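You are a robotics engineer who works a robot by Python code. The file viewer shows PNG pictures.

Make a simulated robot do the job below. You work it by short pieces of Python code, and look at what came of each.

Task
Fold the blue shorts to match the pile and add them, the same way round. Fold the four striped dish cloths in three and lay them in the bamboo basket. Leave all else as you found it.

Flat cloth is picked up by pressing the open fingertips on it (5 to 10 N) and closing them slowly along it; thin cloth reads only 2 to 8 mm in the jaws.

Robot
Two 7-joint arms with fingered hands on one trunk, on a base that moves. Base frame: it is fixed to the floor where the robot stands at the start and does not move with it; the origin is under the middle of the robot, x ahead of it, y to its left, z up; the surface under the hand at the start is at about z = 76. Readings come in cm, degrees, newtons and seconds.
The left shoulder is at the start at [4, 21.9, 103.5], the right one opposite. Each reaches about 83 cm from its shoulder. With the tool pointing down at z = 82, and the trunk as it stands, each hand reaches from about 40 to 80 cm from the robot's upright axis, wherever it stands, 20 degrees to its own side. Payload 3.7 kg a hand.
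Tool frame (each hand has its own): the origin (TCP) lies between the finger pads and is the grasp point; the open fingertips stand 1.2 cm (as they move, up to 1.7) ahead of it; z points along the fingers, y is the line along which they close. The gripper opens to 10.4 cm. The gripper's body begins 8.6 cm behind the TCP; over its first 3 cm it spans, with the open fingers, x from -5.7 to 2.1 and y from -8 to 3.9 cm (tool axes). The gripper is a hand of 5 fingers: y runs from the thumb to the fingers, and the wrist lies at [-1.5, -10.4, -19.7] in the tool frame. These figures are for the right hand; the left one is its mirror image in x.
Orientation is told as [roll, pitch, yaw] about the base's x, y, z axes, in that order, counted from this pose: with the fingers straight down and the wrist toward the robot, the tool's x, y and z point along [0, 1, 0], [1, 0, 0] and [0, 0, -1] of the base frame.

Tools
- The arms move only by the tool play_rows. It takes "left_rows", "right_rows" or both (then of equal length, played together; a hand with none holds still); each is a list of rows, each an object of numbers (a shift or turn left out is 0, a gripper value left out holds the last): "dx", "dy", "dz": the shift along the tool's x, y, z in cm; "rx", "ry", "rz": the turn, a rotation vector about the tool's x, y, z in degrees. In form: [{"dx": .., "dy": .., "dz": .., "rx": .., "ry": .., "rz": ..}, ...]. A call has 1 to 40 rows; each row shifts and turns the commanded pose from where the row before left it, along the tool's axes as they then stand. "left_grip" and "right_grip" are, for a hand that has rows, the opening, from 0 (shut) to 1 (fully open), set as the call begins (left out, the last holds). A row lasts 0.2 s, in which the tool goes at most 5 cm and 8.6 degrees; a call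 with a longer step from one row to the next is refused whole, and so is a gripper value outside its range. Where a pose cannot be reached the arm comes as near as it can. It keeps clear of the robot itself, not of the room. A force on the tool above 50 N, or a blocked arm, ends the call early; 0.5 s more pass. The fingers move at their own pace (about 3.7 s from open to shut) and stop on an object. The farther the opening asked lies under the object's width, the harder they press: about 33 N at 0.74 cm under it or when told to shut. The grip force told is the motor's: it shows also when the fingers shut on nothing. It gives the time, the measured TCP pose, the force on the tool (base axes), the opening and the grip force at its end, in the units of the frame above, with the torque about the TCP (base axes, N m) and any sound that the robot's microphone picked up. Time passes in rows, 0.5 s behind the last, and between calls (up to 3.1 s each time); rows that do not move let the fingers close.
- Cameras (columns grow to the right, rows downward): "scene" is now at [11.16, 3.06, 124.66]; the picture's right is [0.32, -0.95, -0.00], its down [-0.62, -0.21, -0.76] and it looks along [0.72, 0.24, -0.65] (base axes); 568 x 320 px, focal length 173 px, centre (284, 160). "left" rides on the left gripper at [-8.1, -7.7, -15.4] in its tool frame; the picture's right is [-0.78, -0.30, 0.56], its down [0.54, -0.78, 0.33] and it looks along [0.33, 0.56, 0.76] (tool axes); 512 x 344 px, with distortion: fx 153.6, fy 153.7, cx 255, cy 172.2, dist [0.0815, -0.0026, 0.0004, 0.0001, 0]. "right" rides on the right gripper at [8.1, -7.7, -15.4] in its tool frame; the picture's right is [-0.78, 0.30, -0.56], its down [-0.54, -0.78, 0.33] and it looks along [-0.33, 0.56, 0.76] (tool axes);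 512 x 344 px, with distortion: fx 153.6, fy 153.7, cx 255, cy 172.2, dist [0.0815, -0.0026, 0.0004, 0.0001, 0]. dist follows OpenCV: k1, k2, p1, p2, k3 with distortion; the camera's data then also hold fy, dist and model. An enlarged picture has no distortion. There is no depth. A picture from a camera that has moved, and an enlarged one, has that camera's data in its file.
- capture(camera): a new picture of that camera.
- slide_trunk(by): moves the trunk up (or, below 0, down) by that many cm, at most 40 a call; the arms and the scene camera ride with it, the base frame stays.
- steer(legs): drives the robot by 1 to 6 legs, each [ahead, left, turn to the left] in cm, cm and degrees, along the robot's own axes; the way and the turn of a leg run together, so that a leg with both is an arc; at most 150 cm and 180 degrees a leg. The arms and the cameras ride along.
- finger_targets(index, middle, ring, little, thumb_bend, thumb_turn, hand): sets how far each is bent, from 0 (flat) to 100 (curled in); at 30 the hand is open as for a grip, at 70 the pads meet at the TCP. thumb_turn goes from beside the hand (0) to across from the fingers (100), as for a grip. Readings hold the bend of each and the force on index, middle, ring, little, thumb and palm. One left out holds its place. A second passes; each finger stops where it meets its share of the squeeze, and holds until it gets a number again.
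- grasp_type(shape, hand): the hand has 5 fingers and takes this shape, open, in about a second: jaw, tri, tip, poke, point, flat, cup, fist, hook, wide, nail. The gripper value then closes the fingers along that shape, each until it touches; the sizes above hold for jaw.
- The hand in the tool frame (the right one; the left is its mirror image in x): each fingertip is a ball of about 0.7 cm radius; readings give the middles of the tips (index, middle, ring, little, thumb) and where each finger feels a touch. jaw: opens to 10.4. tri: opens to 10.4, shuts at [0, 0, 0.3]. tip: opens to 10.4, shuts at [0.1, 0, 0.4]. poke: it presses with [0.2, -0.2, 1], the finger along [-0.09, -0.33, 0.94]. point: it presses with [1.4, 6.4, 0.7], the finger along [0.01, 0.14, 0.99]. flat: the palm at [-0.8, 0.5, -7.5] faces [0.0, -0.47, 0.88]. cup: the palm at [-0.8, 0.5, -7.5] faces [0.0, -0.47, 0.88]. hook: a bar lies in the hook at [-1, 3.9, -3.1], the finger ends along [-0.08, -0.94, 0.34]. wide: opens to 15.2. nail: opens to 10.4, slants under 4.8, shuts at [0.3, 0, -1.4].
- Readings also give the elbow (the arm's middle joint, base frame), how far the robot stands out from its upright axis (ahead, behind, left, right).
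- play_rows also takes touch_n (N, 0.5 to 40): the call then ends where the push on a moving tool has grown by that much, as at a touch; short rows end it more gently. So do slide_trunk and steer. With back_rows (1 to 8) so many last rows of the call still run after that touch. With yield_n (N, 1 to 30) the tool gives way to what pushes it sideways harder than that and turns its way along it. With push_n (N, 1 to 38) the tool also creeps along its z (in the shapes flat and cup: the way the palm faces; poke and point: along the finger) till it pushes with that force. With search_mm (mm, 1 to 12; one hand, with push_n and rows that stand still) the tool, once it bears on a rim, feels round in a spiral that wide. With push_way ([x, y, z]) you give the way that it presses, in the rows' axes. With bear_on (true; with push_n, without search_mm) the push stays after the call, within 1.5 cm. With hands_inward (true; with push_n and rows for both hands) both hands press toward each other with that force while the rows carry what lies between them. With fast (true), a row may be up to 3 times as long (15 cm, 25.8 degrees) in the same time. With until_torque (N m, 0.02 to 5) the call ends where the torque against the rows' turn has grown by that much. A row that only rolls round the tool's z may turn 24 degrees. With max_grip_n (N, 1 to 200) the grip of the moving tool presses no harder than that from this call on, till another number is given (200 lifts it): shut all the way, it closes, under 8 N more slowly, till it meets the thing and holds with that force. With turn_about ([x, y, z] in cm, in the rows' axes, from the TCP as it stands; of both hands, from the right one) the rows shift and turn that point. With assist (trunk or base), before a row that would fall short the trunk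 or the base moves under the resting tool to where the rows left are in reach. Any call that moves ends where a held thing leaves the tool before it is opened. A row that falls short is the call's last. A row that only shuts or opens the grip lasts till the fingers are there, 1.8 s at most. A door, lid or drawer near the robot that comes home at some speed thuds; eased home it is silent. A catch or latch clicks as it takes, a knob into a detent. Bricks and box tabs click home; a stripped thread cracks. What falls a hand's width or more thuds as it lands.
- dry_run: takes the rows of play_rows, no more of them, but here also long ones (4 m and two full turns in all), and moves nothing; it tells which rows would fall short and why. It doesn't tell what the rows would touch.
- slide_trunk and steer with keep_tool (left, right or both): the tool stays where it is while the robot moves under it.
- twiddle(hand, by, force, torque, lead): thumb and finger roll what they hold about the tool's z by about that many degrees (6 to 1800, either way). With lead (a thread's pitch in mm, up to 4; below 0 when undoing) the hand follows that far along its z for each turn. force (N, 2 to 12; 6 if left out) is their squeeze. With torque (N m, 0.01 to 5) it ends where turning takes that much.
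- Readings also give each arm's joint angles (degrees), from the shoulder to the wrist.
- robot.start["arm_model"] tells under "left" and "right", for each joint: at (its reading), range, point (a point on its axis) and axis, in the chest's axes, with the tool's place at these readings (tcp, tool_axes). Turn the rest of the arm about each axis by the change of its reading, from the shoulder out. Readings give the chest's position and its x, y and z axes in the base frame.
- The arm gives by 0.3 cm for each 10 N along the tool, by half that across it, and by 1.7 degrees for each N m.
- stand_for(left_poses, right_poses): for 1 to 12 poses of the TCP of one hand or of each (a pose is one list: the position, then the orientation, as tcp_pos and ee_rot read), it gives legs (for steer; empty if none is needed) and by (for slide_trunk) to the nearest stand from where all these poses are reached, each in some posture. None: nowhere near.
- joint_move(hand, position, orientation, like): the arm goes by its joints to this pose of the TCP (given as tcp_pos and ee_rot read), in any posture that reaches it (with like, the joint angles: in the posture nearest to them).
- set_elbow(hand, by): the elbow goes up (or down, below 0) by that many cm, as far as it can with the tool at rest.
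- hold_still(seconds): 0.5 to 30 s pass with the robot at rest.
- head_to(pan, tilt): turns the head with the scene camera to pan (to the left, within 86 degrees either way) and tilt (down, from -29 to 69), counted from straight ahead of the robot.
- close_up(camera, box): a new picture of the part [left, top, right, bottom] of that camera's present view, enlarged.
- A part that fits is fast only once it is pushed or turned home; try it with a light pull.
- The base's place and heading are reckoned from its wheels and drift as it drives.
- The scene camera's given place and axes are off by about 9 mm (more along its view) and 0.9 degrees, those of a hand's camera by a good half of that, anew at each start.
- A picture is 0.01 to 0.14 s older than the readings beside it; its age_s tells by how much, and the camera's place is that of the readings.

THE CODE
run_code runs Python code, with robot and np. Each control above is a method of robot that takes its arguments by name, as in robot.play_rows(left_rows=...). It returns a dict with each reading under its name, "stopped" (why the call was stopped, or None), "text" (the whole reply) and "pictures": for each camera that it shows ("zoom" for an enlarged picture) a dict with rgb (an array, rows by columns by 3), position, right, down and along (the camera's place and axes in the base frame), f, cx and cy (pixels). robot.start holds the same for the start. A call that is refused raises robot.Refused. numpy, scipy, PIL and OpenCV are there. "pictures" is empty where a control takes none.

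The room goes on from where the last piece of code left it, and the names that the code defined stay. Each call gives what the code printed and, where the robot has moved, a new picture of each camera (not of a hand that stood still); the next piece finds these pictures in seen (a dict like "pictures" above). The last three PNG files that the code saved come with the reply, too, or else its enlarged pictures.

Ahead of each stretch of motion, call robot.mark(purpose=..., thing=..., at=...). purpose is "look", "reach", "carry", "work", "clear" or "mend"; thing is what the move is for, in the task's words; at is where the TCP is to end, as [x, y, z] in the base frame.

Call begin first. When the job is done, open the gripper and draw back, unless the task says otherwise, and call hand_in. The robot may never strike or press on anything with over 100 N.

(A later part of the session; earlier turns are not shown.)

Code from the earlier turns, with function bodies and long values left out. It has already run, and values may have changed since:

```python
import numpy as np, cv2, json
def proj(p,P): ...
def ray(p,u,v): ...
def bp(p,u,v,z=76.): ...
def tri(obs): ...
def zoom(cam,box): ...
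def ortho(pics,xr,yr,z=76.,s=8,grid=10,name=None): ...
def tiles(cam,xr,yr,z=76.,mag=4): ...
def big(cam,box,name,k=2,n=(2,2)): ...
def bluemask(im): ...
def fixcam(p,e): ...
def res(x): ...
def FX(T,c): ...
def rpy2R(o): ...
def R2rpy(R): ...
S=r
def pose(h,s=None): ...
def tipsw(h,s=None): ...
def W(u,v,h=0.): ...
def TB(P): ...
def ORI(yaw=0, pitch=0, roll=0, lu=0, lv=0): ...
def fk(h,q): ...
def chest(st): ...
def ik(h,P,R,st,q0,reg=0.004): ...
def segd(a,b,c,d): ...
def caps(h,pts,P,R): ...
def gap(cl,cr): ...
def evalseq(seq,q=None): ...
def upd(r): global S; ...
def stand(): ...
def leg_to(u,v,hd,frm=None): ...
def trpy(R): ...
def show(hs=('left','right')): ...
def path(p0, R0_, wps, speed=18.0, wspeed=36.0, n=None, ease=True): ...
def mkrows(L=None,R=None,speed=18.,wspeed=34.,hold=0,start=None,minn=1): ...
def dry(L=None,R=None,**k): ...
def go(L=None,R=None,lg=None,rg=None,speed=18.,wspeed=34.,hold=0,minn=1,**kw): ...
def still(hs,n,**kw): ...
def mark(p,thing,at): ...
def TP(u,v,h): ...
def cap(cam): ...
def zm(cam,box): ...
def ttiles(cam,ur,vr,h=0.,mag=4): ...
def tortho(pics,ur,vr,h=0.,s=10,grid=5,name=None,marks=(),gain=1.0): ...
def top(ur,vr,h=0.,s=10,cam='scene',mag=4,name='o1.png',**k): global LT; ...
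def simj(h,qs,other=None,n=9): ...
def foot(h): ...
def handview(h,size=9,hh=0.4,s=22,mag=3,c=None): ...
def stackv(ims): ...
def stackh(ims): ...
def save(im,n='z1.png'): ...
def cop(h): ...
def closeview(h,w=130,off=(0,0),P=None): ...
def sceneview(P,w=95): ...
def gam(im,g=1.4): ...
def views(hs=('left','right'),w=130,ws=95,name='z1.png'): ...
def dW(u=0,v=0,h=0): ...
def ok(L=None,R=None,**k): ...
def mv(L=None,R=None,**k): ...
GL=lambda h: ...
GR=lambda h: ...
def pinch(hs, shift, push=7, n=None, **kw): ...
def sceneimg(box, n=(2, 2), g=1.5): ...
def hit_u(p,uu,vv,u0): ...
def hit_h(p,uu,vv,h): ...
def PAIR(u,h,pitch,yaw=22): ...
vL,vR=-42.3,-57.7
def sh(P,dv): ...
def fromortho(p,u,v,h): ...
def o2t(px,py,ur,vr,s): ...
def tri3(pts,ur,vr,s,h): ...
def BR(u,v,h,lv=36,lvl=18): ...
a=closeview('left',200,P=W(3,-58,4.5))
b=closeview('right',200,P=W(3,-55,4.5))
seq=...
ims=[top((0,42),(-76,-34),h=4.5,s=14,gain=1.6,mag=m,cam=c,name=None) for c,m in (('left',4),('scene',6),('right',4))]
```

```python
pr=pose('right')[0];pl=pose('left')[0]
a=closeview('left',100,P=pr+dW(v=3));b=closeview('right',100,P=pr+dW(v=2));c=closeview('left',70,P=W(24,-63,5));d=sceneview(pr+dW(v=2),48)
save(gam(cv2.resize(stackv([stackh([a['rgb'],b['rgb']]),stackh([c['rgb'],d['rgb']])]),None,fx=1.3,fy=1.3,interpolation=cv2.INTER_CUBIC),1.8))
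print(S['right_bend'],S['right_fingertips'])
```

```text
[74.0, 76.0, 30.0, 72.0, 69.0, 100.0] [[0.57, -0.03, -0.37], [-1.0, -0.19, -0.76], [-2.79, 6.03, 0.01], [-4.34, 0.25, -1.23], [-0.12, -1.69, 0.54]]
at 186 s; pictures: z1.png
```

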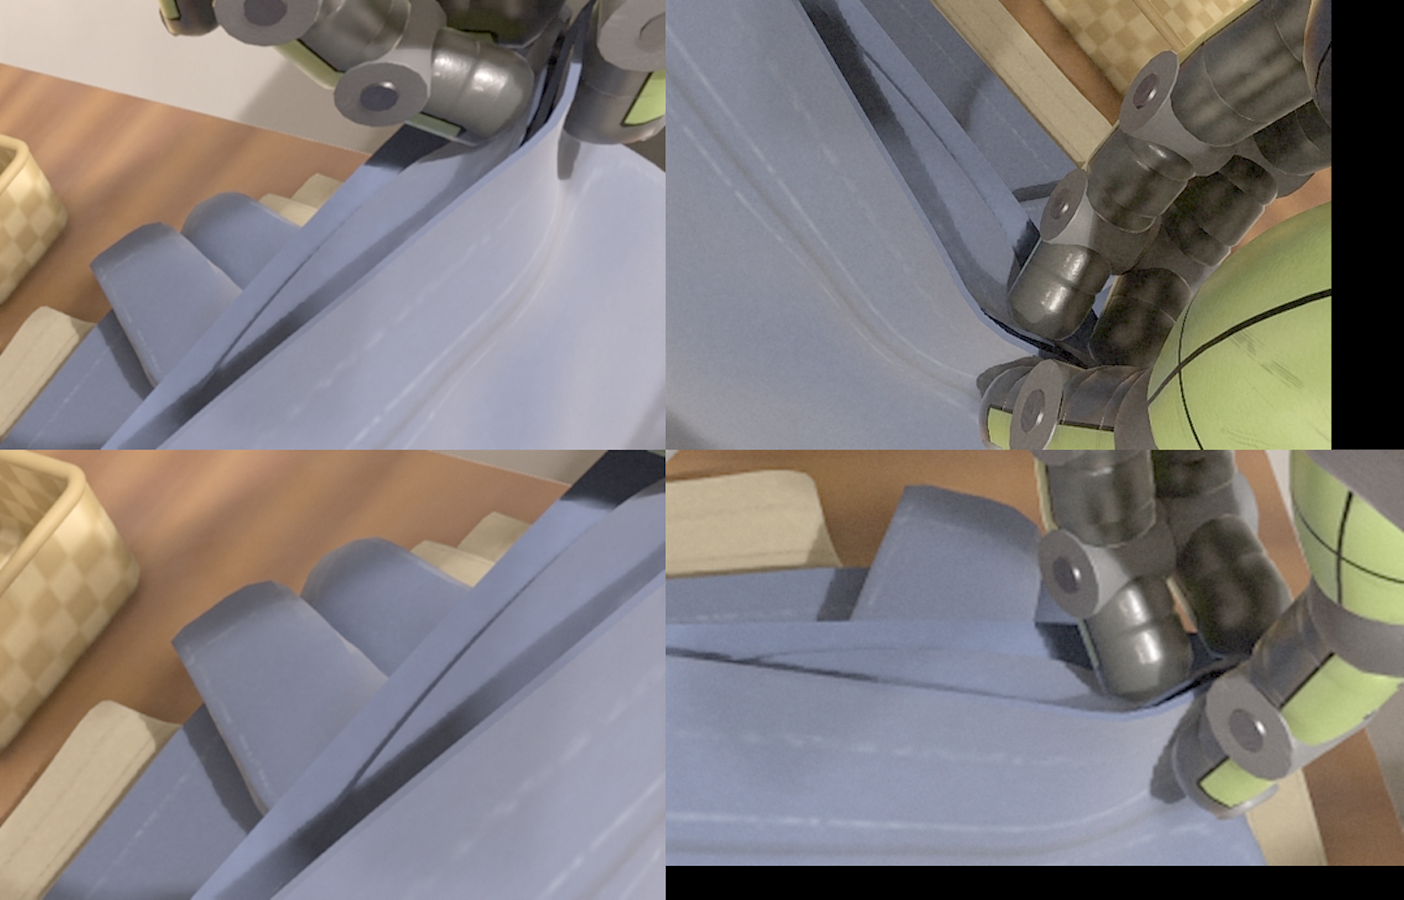

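```python
mark('mend','blue shorts, brush the curled leg edge open',W(-2,vR,17))
seq=[PAIR(-2.5,17.5,14)]
mv([s[0] for s in seq],[s[1] for s in seq],speed=10)
top((-10,42),(-80,-30),h=4.5,s=15,gain=1.6,mag=6,name='o0.png');sc=LT[0]
a=closeview('left',130,P=W(14,-60,4.5));b=closeview('right',130,P=W(14,-58,4.5))
save(gam(cv2.resize(stackh([a['rgb'],b['rgb']]),None,fx=1.5,fy=1.5,interpolation=cv2.INTER_CUBIC),1.6));show()
```

```text
t 187.9 stand (np.float64(-34.1), np.float64(-43.2), np.float64(-1.9), 114.71)
L uvh [ -2.54 -42.37  17.45] rpy [ -7.  13. -23.] F [0.4, -3.7, -0.5] w 0.0 g 32.5 ff [0.1, 0.0, 0.0, 0.1, 0.0, 0.1] q [ 72  29 -72 135  62 -97  79] el [-2. -9. 30.]
R uvh [ -2.53 -57.66  17.49] rpy [ 6. 13. 23.] F [-0.8, 3.9, -0.3] w 0.42 g 0.1 ff [0.1, 0.0, 0.0, 0.1, 0.0, 0.1] q [ 51  48 -45 140  66 -99  54] el [-14. -88.  25.]
at 188 s; pictures: scene, right, left, o0.png, z1.png
```

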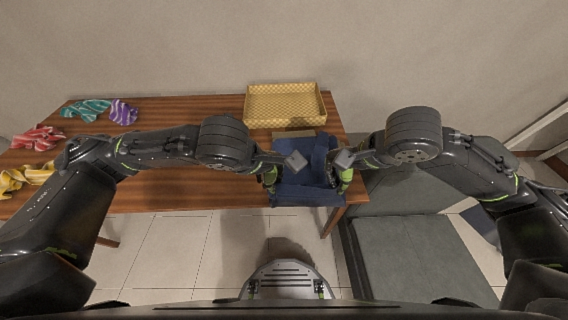

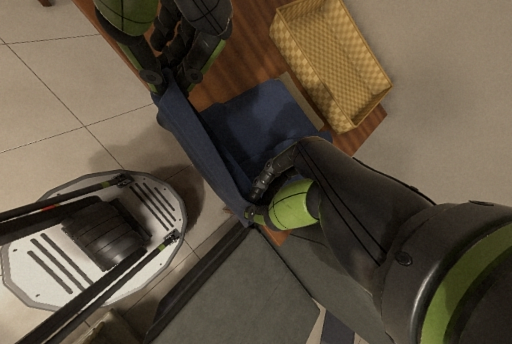

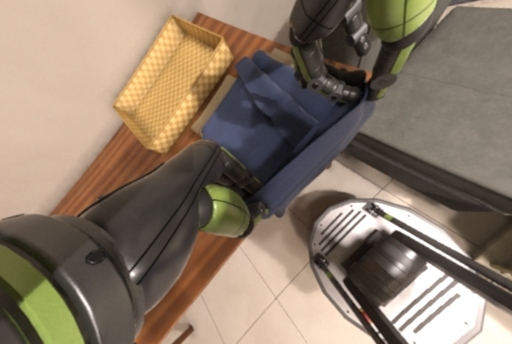

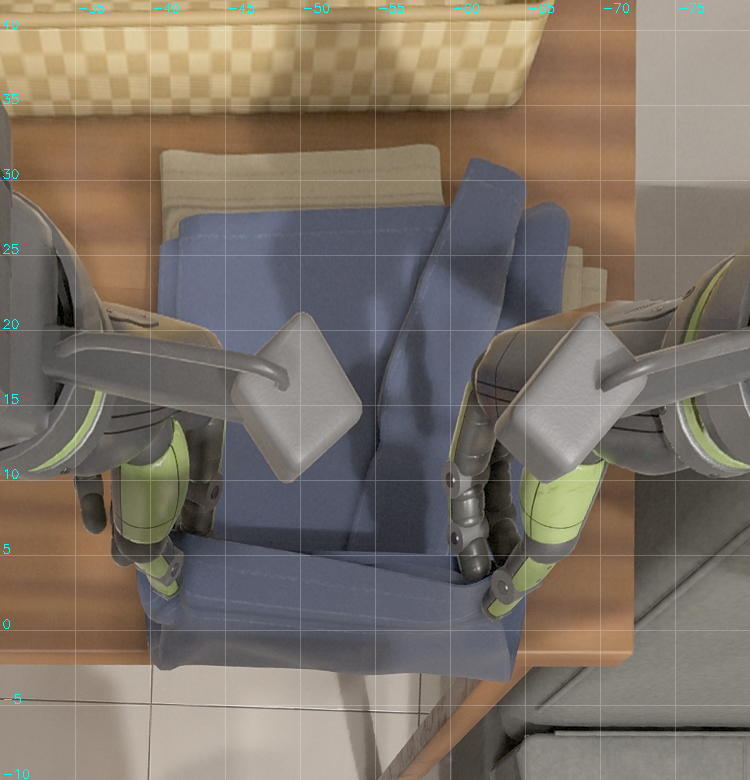

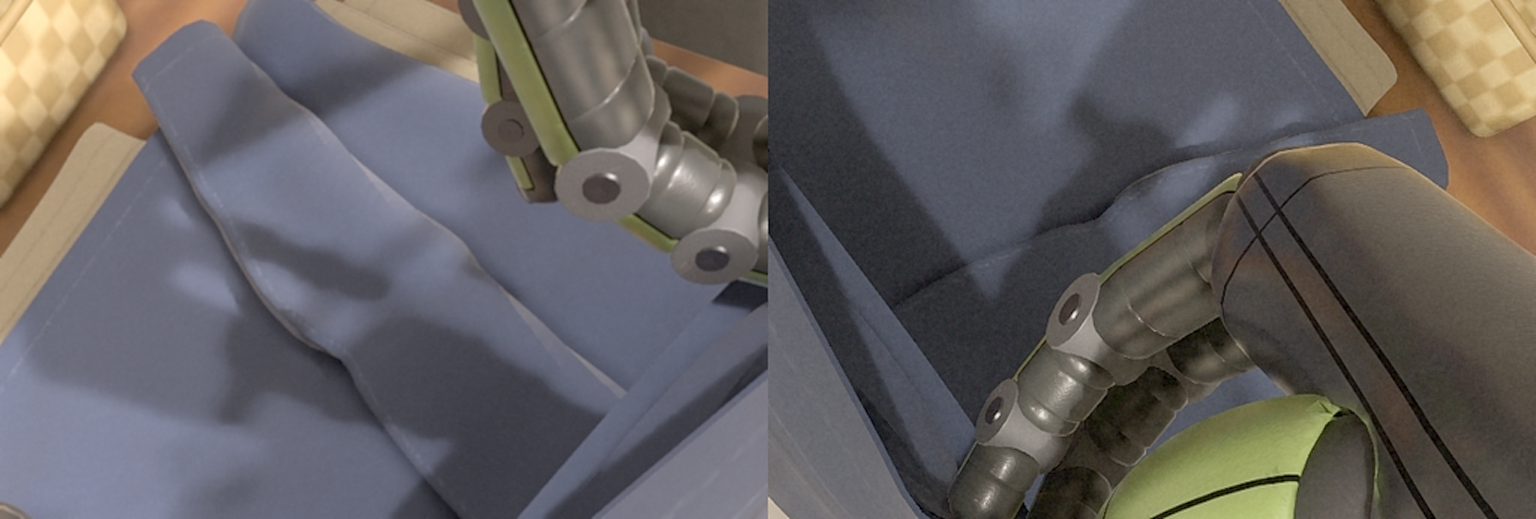

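```python
def stroke(u,v0,v1,h0=5.1,h1=4.8,lvl=15,du=0.5):
    return [BR(u,v0,h0+2.6,36,lvl),BR(u,v0-0.3,h0,36,lvl),BR(u+du/2,(v0+v1)/2,(h0+h1)/2+0.05,36,lvl),BR(u+du,v1,h1,36,lvl)]
seq=[BR(14,-57,12,30,15)]+stroke(25.3,-56,-69,5.05,4.5)+[BR(22,-64,9.5,36,15)]+stroke(17,-54,-69)
mark('mend','blue shorts, brush the curled leg edge open',seq[-1][1][0])
print(ok([s[0] for s in seq[:5]],[s[1] for s in seq[:5]],speed=12))
mv([s[0] for s in seq],[s[1] for s in seq],speed=12)
def lookpile(u=14):
    global a,b,sc
    top((-10,42),(-80,-30),h=4.5,s=15,gain=1.6,mag=6,name='o0.png');sc=LT[0]
    a=closeview('left',220,P=W(u,-60,4.5));b=closeview('right',220,P=W(u,-60,4.5))
    save(gam(cv2.resize(stackh([a['rgb'],b['rgb']]),None,fx=1.5,fy=1.5,interpolation=cv2.INTER_CUBIC),1.7));show()
lookpile(18)
```

```text
True
t 195.8 stand (np.float64(-34.1), np.float64(-43.2), np.float64(-1.8), 114.68)
L uvh [ 12.3  -53.44   8.79] rpy [ -8.  14. -23.] F [0.1, -1.8, 0.2] w 0.0 g 32.8 ff [0.0, 0.0, 0.0, 0.0, 0.1, 0.0] q [ 68   9 -77  87  53 -79  58] el [ -0. -20.  27.]
R uvh [ 12.37 -68.68   8.77] rpy [16. 33. 27.] F [-2.0, 3.9, -0.1] w 0.42 g 0.0 ff [0.0, 0.0, 0.1, 0.0, 0.0, 0.1] q [ 56  40 -50  81  75 -96  11] el [-10. -85.  25.]
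at 196 s; pictures: scene, right, left, o0.png, z1.png
```

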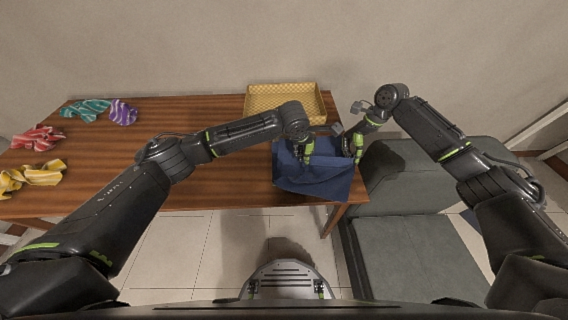

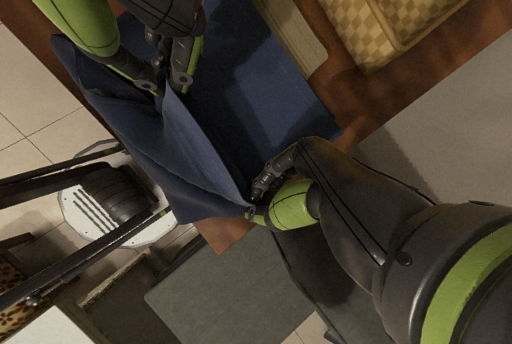

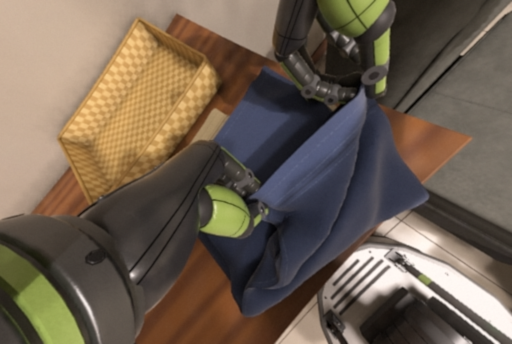

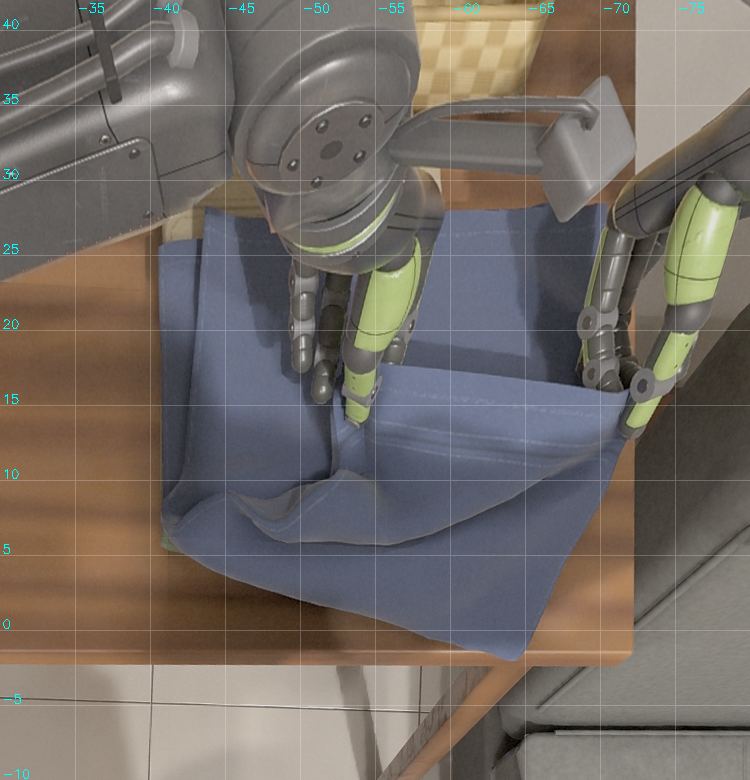

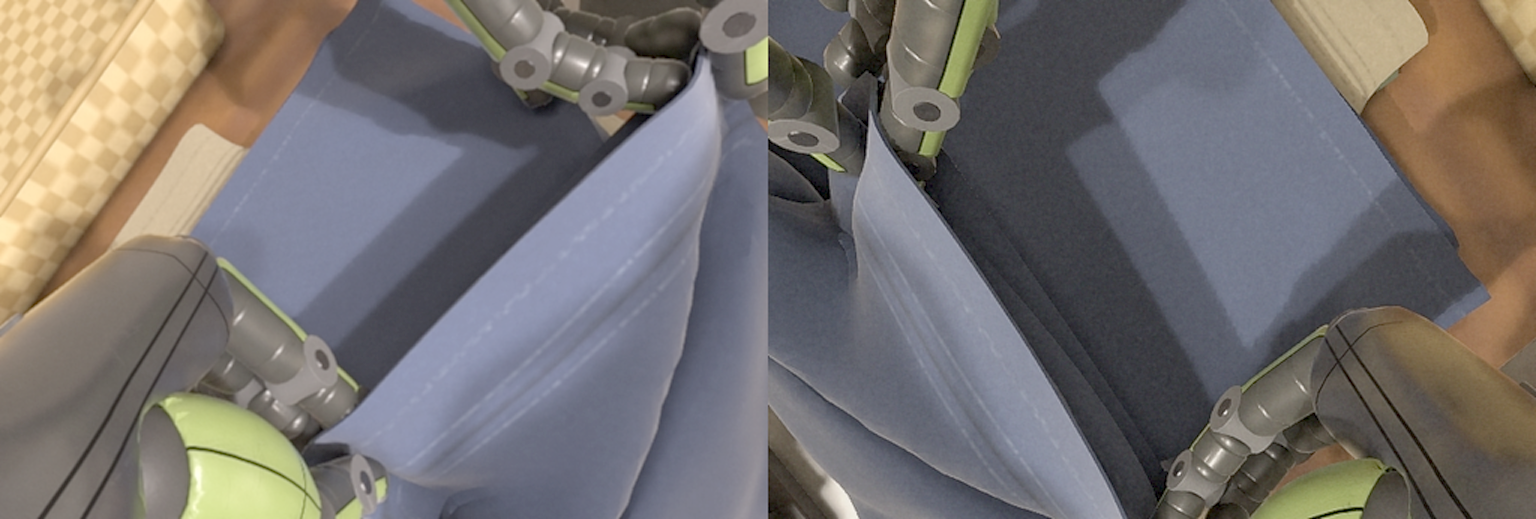

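```python
seq=[sh(PAIR(7,13,20),-6),sh(PAIR(-3,17.5,14),0)]
mv([s[0] for s in seq],[s[1] for s in seq],speed=11)
top((-10,42),(-80,-30),h=4.5,s=15,gain=1.6,mag=6,name='o0.png');sc=LT[0]
a=closeview('left',130,P=W(8,-60,4.5));b=closeview('right',130,P=W(8,-58,4.5))
save(gam(cv2.resize(stackh([a['rgb'],b['rgb']]),None,fx=1.5,fy=1.5,interpolation=cv2.INTER_CUBIC),1.7));show()
```

```text
t 198.5 stand (np.float64(-34.1), np.float64(-43.2), np.float64(-1.9), 114.78)
L uvh [ -3.05 -42.37  17.39] rpy [ -8.  13. -22.] F [0.6, -3.9, -0.6] w 0.0 g 32.7 ff [0.1, 0.1, 0.0, 0.1, 0.1, 0.0] q [ 70  29 -70 135  61 -98  80] el [-2. -9. 29.]
R uvh [ -2.93 -57.71  17.48] rpy [ 6. 13. 22.] F [-0.8, 3.8, -0.5] w 0.45 g 0.0 ff [0.0, 0.1, 0.0, 0.0, 0.1, 0.0] q [ 52  48 -46 141  66 -99  55] el [-14. -89.  26.]
at 199 s; pictures: scene, right, left, o0.png, z1.png
```

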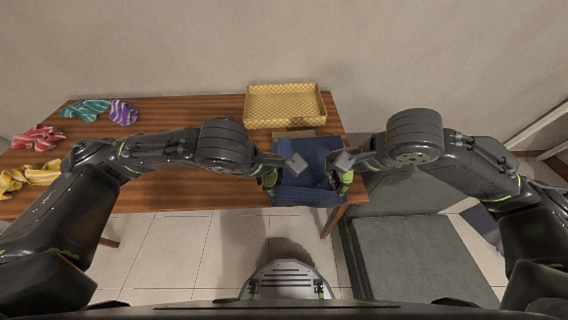

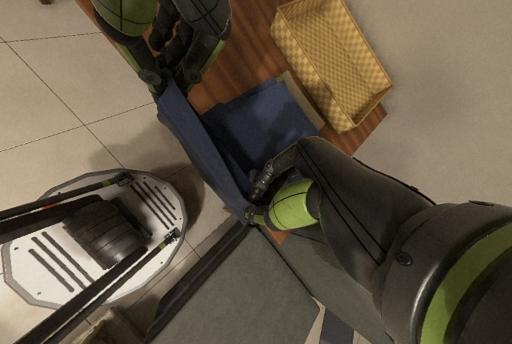

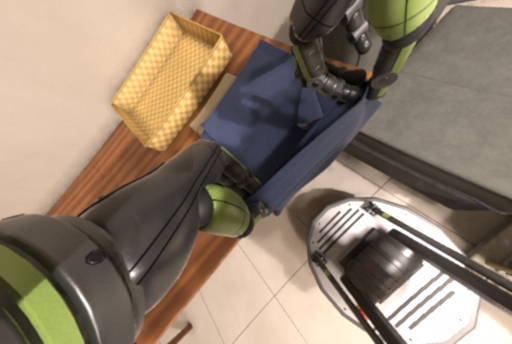

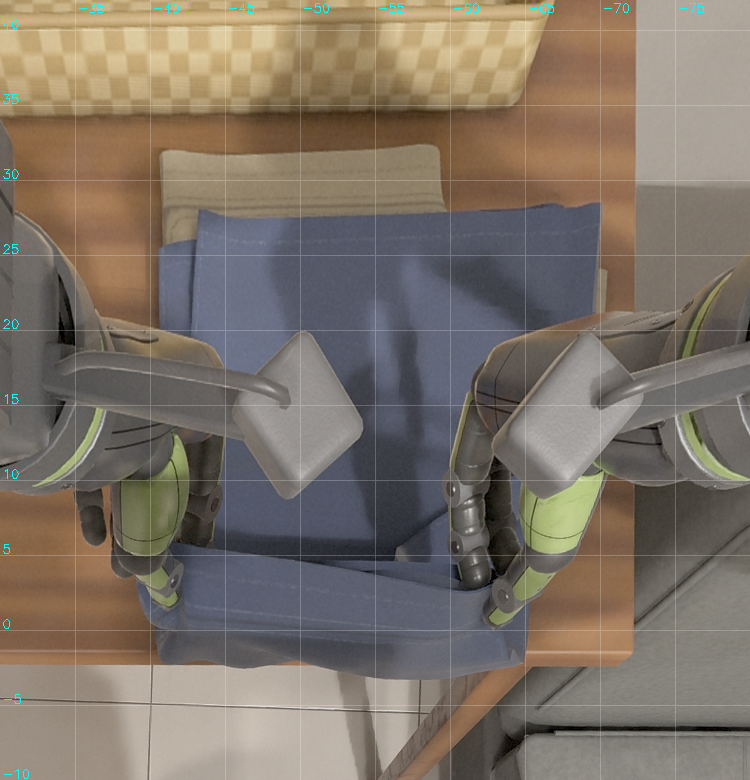

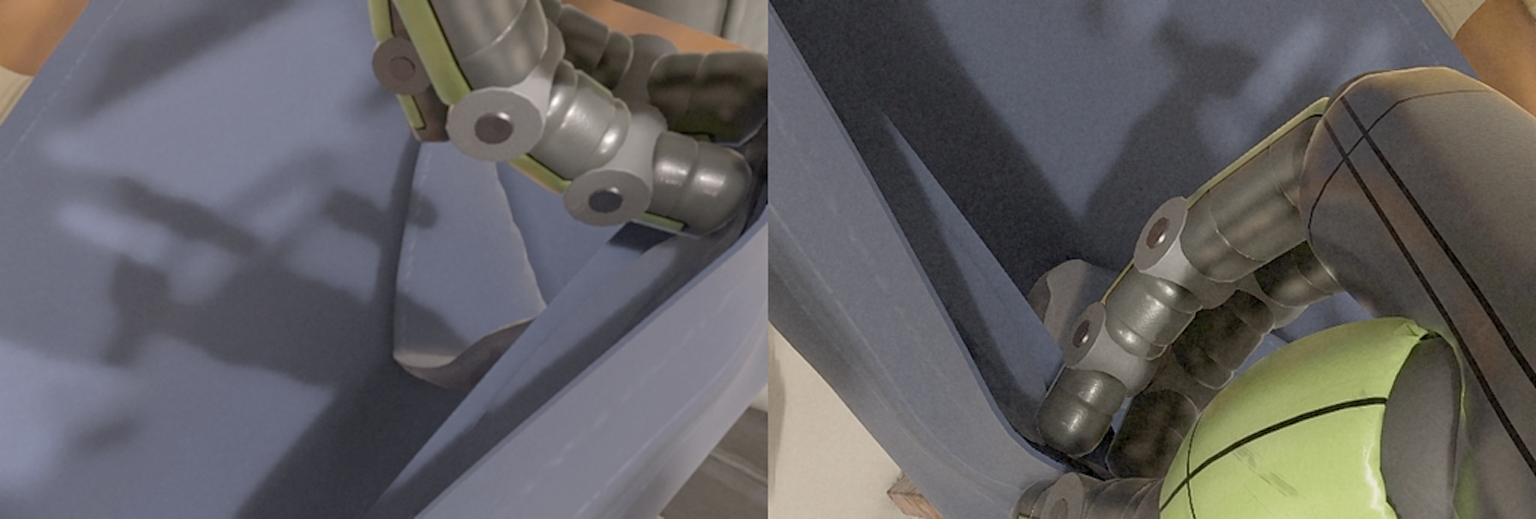

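```python
tri3({'apex':((398,552),(398,358),(1045,275))},(-10,42),(-80,-30),15,4.5)
seq=[BR(5,-54,11,28,15)]+stroke(5.5,-53.5,-68.5,4.9,4.3,du=1.0)+[sh(PAIR(0,14,20),-5),PAIR(-2,18.5,12)]
mark('mend','blue shorts, brush the hip edge open',seq[4][1][0])
mv([s[0] for s in seq],[s[1] for s in seq],speed=11)
top((-10,42),(-80,-30),h=4.5,s=15,gain=1.6,mag=6,name='o0.png');sc=LT[0]
a=closeview('left',130,P=W(8,-60,4.5));b=closeview('right',130,P=W(8,-58,4.5))
save(gam(cv2.resize(stackh([a['rgb'],b['rgb']]),None,fx=1.5,fy=1.5,interpolation=cv2.INTER_CUBIC),1.7));show()
```

```text
apex [  2.58 -55.38   9.07] [0.12 0.45 0.54]
t 203.6 stand (np.float64(-34.1), np.float64(-43.2), np.float64(-1.9), 114.76)
L uvh [ -2.07 -42.3   18.47] rpy [ -7.  11. -23.] F [0.3, -3.7, -0.9] w 0.0 g 33.0 ff [0.1, 0.0, 0.1, 0.0, 0.0, 0.1] q [  69   28  -67  135   60 -101   77] el [-2. -9. 29.]
R uvh [ -2.09 -57.66  18.57] rpy [ 6. 11. 22.] F [-0.7, 3.8, -0.4] w 0.45 g 0.0 ff [0.0, 0.1, 0.0, 0.0, 0.0, 0.1] q [ 53  48 -45 141  67 -99  54] el [-13. -89.  26.]
at 204 s; pictures: scene, right, left, o0.png, z1.png
```

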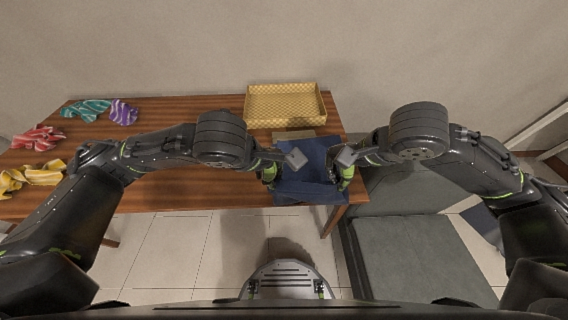

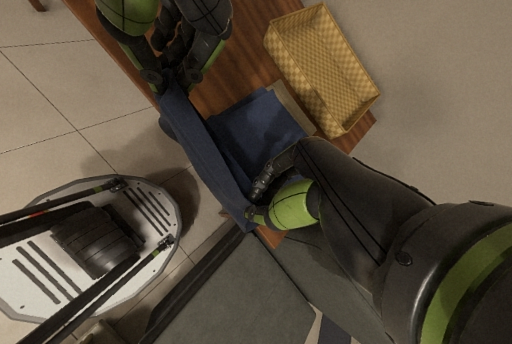

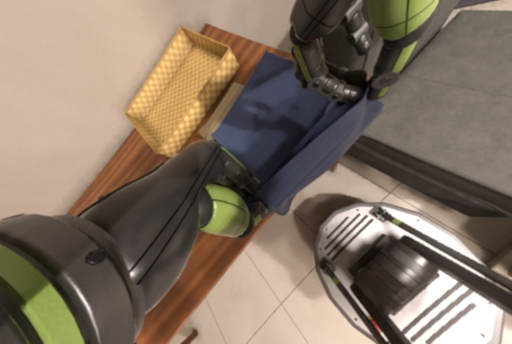

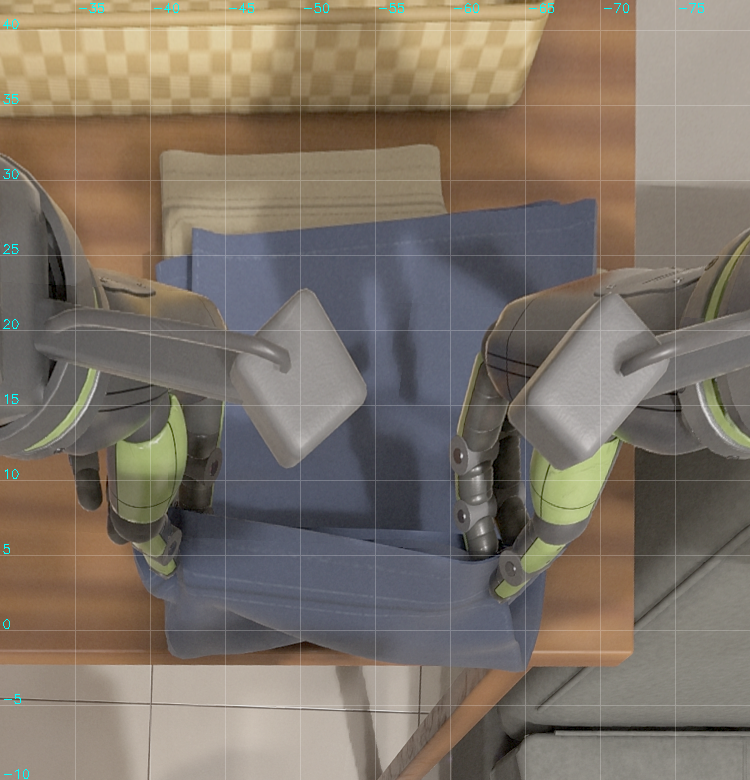

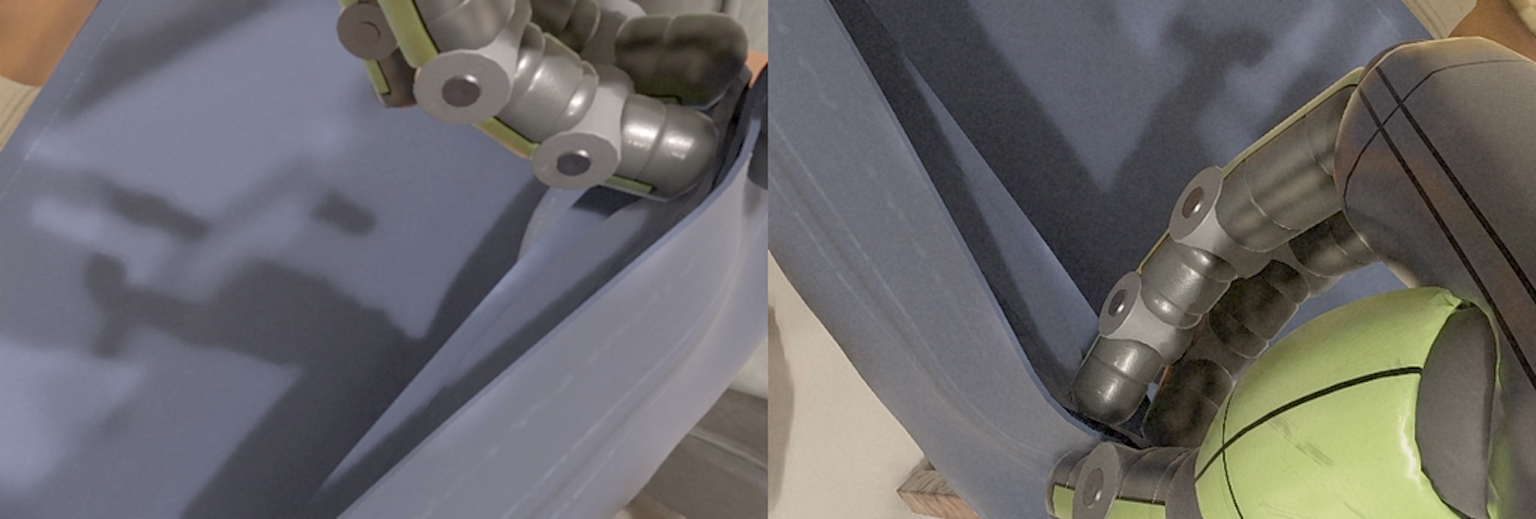

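```python
mark('work','blue shorts, fold the waist over the legs',W(29,vR,8))
upd(robot.finger_targets(hand='right',ring=68))
seq=[PAIR(4,24.5,2)]
mv([s[0] for s in seq],[s[1] for s in seq],speed=11)
r=upd(robot.steer(legs=[leg_to(-27,-43.3,-2)]))
seq=[PAIR(19,17.5,14),PAIR(28,9,28)]
mv([s[0] for s in seq],[s[1] for s in seq],speed=10);show()
top((-5,45),(-80,-30),h=5.3,s=15,gain=1.6,mag=6,name='o0.png');sc=LT[0]
a=closeview('left',260,P=W(22,-52,5));b=closeview('right',260,P=W(22,-52,5))
save(gam(cv2.resize(stackh([a['rgb'],b['rgb']]),None,fx=1.5,fy=1.5,interpolation=cv2.INTER_CUBIC),1.7))
```

```text
t 211.4 stand (np.float64(-27.0), np.float64(-43.3), np.float64(-1.9), 114.72)
L uvh [ 27.99 -42.33   9.11] rpy [-13.  26. -25.] F [-0.4, -2.3, 0.0] w 0.0 g 33.3 ff [0.0, 0.0, 0.0, 0.0, 0.0, 0.0] q [ 71  15 -69  64  72 -80  28] el [  7. -16.  29.]
R uvh [ 28.01 -57.67   9.04] rpy [12. 26. 25.] F [-1.3, 2.8, -0.2] w 0.45 g 0.0 ff [0.0, 0.0, 0.0, 0.1, 0.1, 0.0] q [ 64  22 -54  66  65 -88  13] el [  3. -77.  26.]
at 211 s; pictures: scene, right, left, o0.png, z1.png
```

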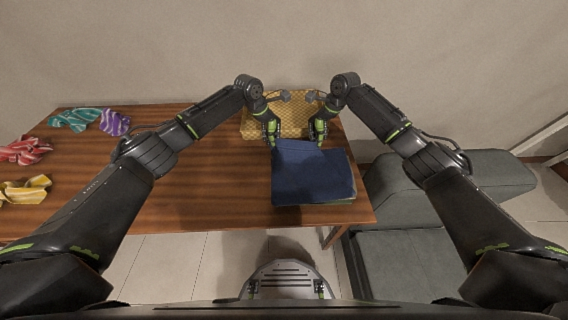

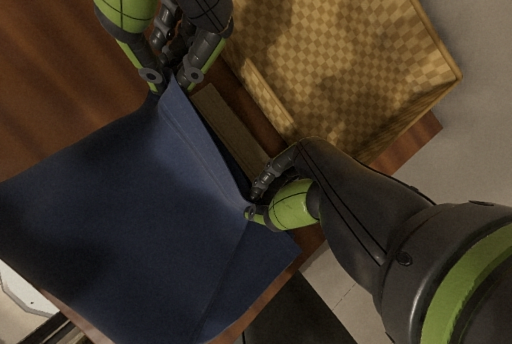

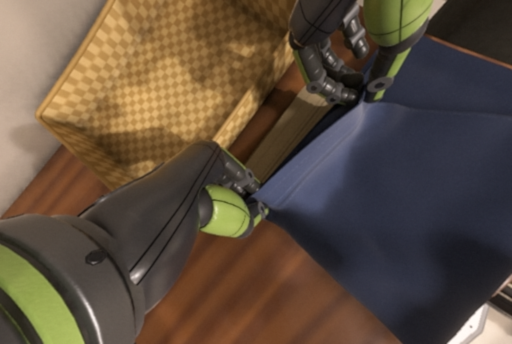

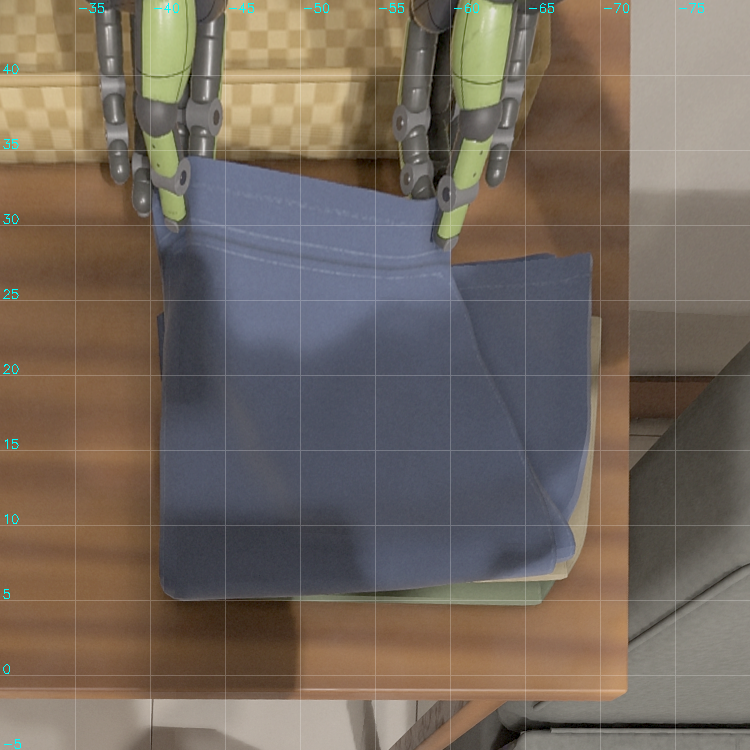

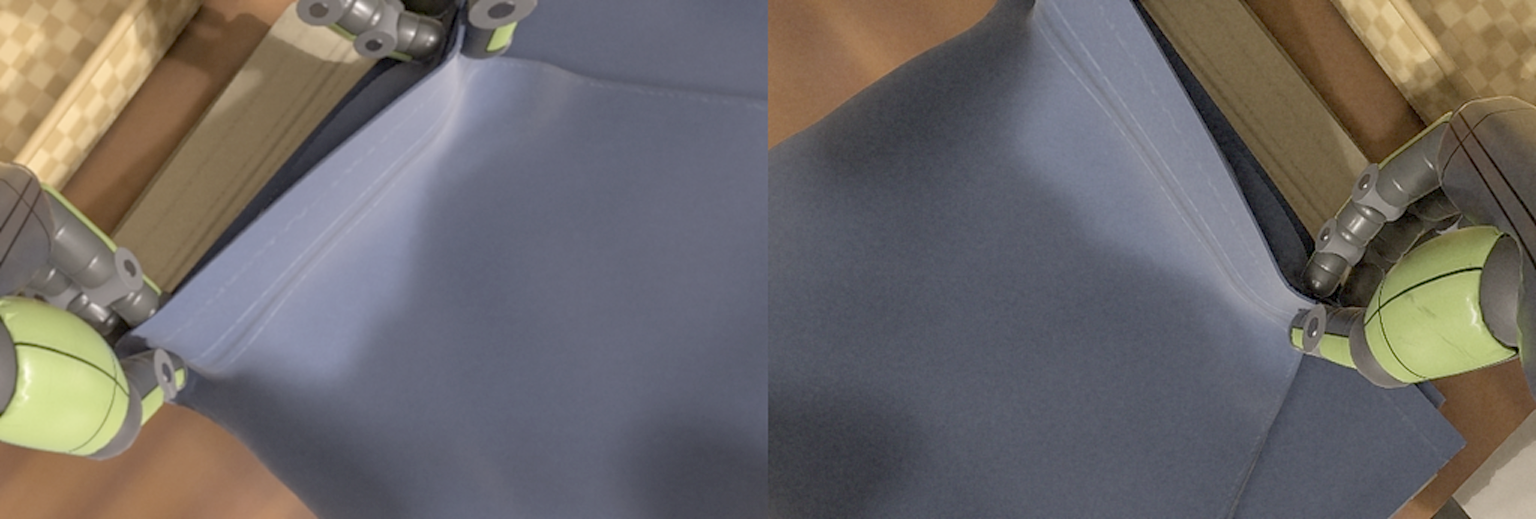

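```python
P=PAIR(29.8,7.7,30)
mv([P[0]],[(P[1][0]+dW(0.8),P[1][1])],speed=5)
mark('clear','blue shorts',W(30,vR,18))
still(('left','right'),5,left_grip=0.28,right_grip=0.28)
seq=[PAIR(31.6,7.9,22),PAIR(33,11,10),PAIR(32,19,0)]
mv([s[0] for s in seq[:2]]+[(W(30,-33,21),ORI(-25))],[s[1] for s in seq[:2]]+[(W(30,-64,21),ORI(22))],speed=10);show()
top((-5,45),(-80,-30),h=5.3,s=15,gain=1.6,mag=6,name='o0.png');sc=LT[0]
a=closeview('left',200,P=W(22,-52,5));b=closeview('right',200,P=W(22,-52,5))
save(gam(cv2.resize(stackh([a['rgb'],b['rgb']]),None,fx=1.5,fy=1.5,interpolation=cv2.INTER_CUBIC),1.7))
```

```text
t 218.0 stand (np.float64(-27.0), np.float64(-43.3), np.float64(-1.9), 114.75)
L uvh [ 30.15 -32.94  20.9 ] rpy [ -0.   0. -25.] F [0.0, 0.1, 0.1] w 3.14 g 0.0 ff [0.0, 0.1, 0.0, 0.0, 0.0, 0.0] q [ 76  38 -66  96  62 -74  32] el [ 4. -5. 33.]
R uvh [ 30.05 -64.    20.93] rpy [ 0.  0. 22.] F [-0.1, -0.1, -0.2] w 2.97 g 0.1 ff [0.1, 0.0, 0.1, 0.1, 0.0, 0.0] q [ 65  39 -48  93  59 -80  17] el [ -1. -85.  29.]
Traceback (most recent call last):
  File "code66", line 9, in <module>
    a=closeview('left',200,P=W(22,-52,5));b=closeview('right',200,P=W(22,-52,5))
  File "code17", line 12, in closeview
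    return zm(h,[c[0]-w/2,c[1]-hh/2,c[0]+w/2,c[1]+hh/2])
  File "code11", line 6, in zm
    def zm(cam,box): return fixcam(zoom(cam,box),CAL[cam[0]])
                                   ~~~~^^^^^^^^^
  File "code2", line 26, in zoom
    return robot.close_up(camera=cam,box=[float(b) for b in box])['pictures']['zoom']
           ~~~~~~~~~~~~~~^^^^^^^^^^^^^^^^^^^^^^^^^^^^^^^^^^^^^^^^
Refused: 530.8706809689642 is not a number from 0 to 512
at 218 s; pictures: scene, right, left, o0.png
```

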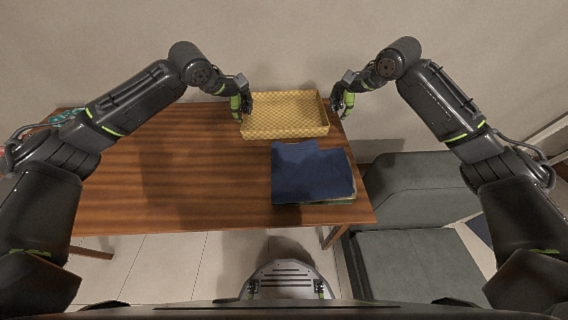

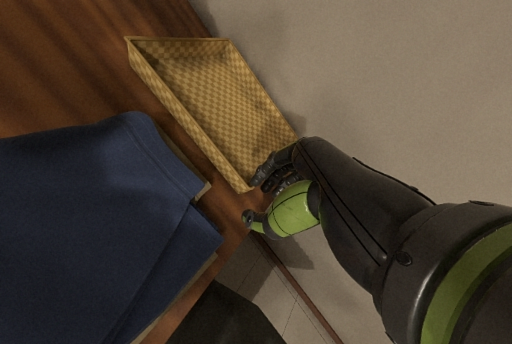

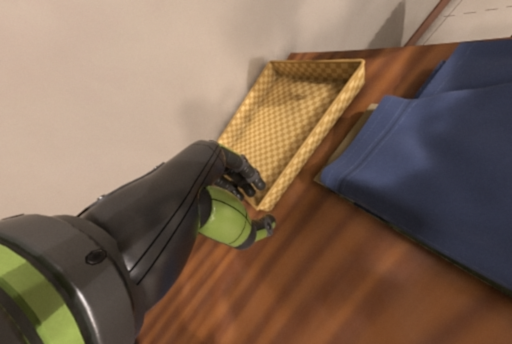

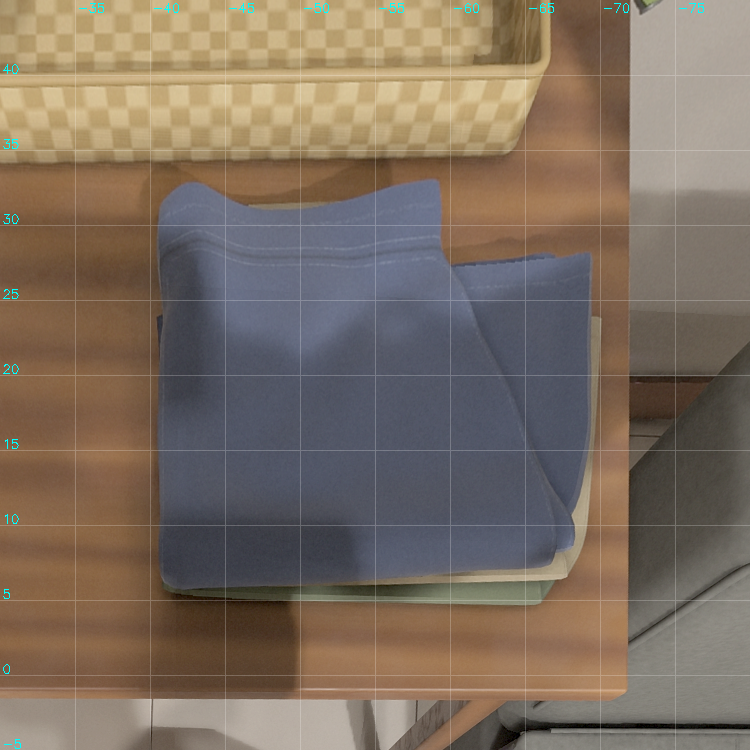

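```python
def closeview(h,w=130,off=(0,0),P=None):
    p=cap(h);c=np.nan_to_num(proj(p,pose(h)[0] if P is None else P),nan=200)+off;hh=w*344/512
    l=np.clip(c[0]-w/2,0,512-w);t=np.clip(c[1]-hh/2,0,344-hh)
    return zm(h,[l,t,l+w,t+hh])
BK=ttiles('scene',(35,75),(-75,-20),3,5)
mark('reach','yellow striped dish cloth',W(15,45,20))
mv(L=[(W(20,-12,27),ORI(-30,-8))],R=[(W(20,-70,27),ORI(30,-8))],lg=0.42,rg=0.42)
r=upd(robot.steer(legs=[leg_to(-27,48,0)]));show()
top((-5,75),(10,90),h=1,s=13,gain=1.3,mag=5);T3=LT
save(tortho(BK,(35,75),(-75,-20),h=6.5,s=14,gain=1.2))
```

```text
t 226.1 stand (np.float64(-28.1), np.float64(47.5), np.float64(0.7), 114.68)
L uvh [17.6  80.97 27.03] rpy [ -0.  -8. -27.] F [0.0, 0.2, 0.5] w 4.45 g 0.0 ff [0.1, 0.0, 0.0, 0.0, 0.0, 0.0] q [ 68  83 -53 114  92 -60   3] el [-19. 101.  37.]
R uvh [20.27 23.01 26.92] rpy [ 0. -8. 33.] F [0.0, 0.0, -0.2] w 4.14 g 0.0 ff [0.0, 0.0, 0.1, 0.1, 0.0, 0.0] q [ 57  63 -34 115  78 -74  11] el [-10.  -2.  31.]
at 226 s; pictures: scene, right, left, o1.png, z1.png
```

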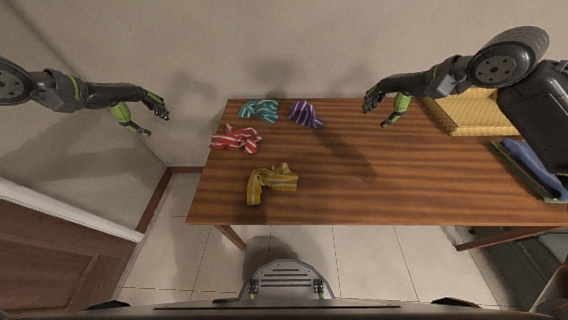

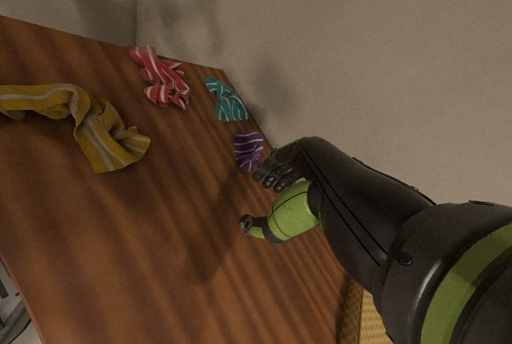

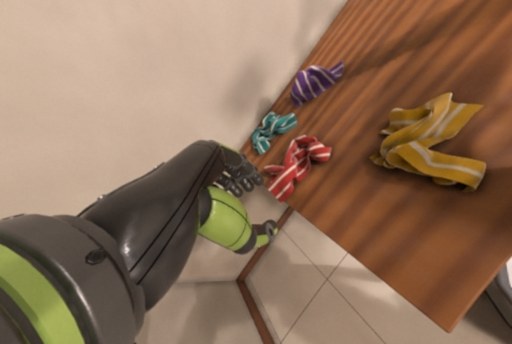

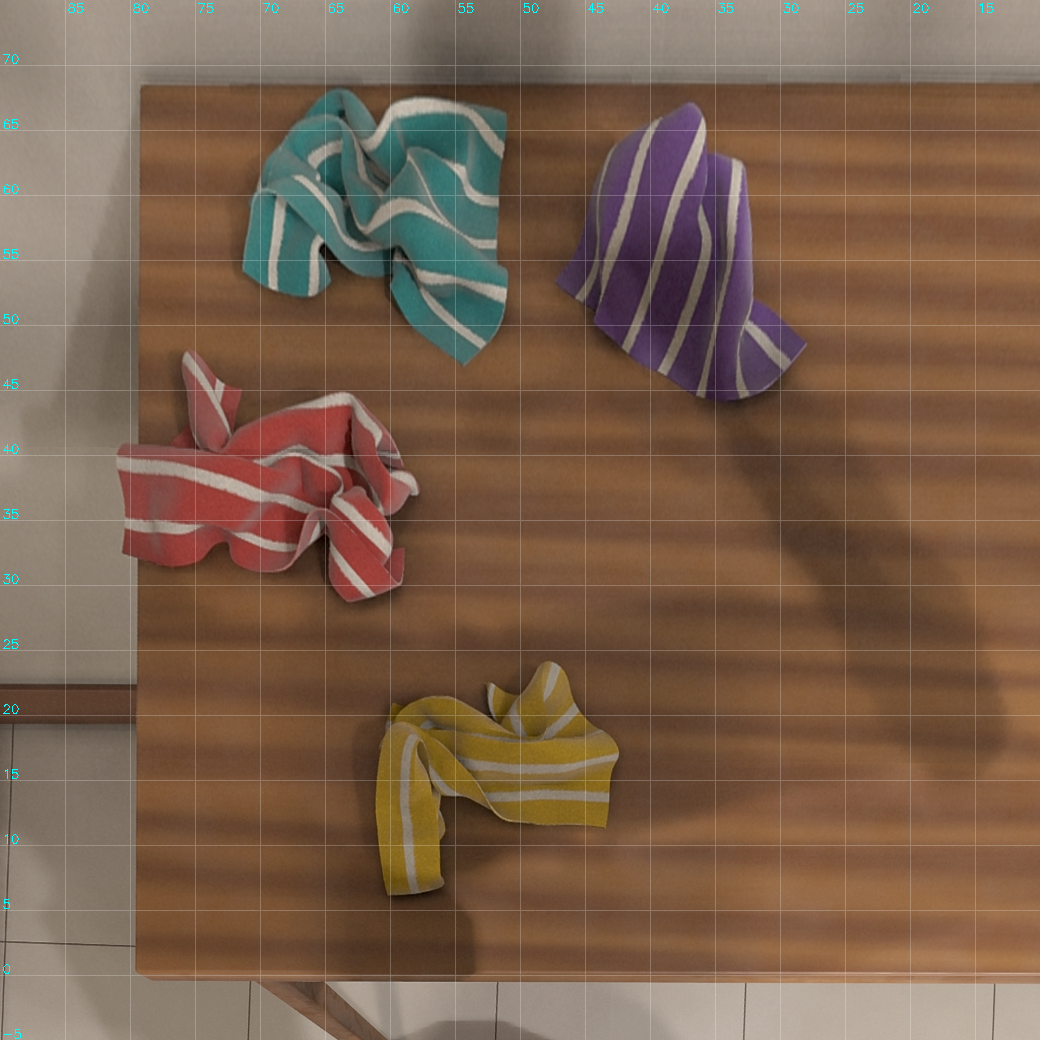

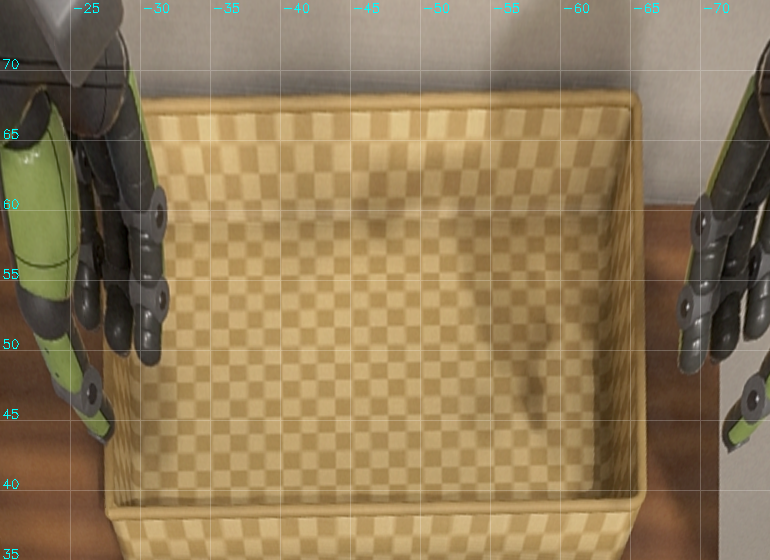

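```python
def look3(P,w=(80,130,130),k=1.25,g=1.35,name='z1.png',cams=('scene','left','right')):
    global VW
    VW=[sceneview(P,w[0]) if c=='scene' else closeview(c,w[i],P=P) for i,c in enumerate(cams)]
    ims=[cv2.resize(v['rgb'],None,fx=k,fy=k,interpolation=cv2.INTER_CUBIC) for v in VW]
    ims=[np.pad(i,((0,int(344*k)-i.shape[0]),(0,int(568*k)-i.shape[1]),(0,0))) for i in ims]
    while len(ims)<4: ims.append(np.zeros_like(ims[0]))
    VK[0]=k;save(gam(np.vstack([np.hstack(ims[:2]),np.hstack(ims[2:4])]),g),name)
VK=[1.25]
def px3(x,y):
    k=VK[0];Wd,Hd=int(568*k),int(344*k);i=int(x//Wd)+2*int(y//Hd);return (VW[i],(x%Wd)/k,(y%Hd)/k)
def T3D(*pp):
    X,e=tri([px3(*p) for p in pp]);print(TB(X),np.round(e,2));return TB(X)
def H3D(p,h=0.2): v=px3(*p);return hit_h(*v,h)
look3(W(15,52,1.5),w=(90,150,170))
```

```text
Traceback (most recent call last):
  File "code68", line 15, in <module>
    look3(W(15,52,1.5),w=(90,150,170))
    ~~~~~^^^^^^^^^^^^^^^^^^^^^^^^^^^^^
  File "code68", line 6, in look3
    ims=[np.pad(i,((0,int(344*k)-i.shape[0]),(0,int(568*k)-i.shape[1]),(0,0))) for i in ims]
         ~~~~~~^^^^^^^^^^^^^^^^^^^^^^^^^^^^^^^^^^^^^^^^^^^^^^^^^^^^^^^^^^^^^^^
ValueError: index can't contain negative values
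at 226 s; pictures: 927_zoom.png, 929_zoom.png, 931_zoom.png
```

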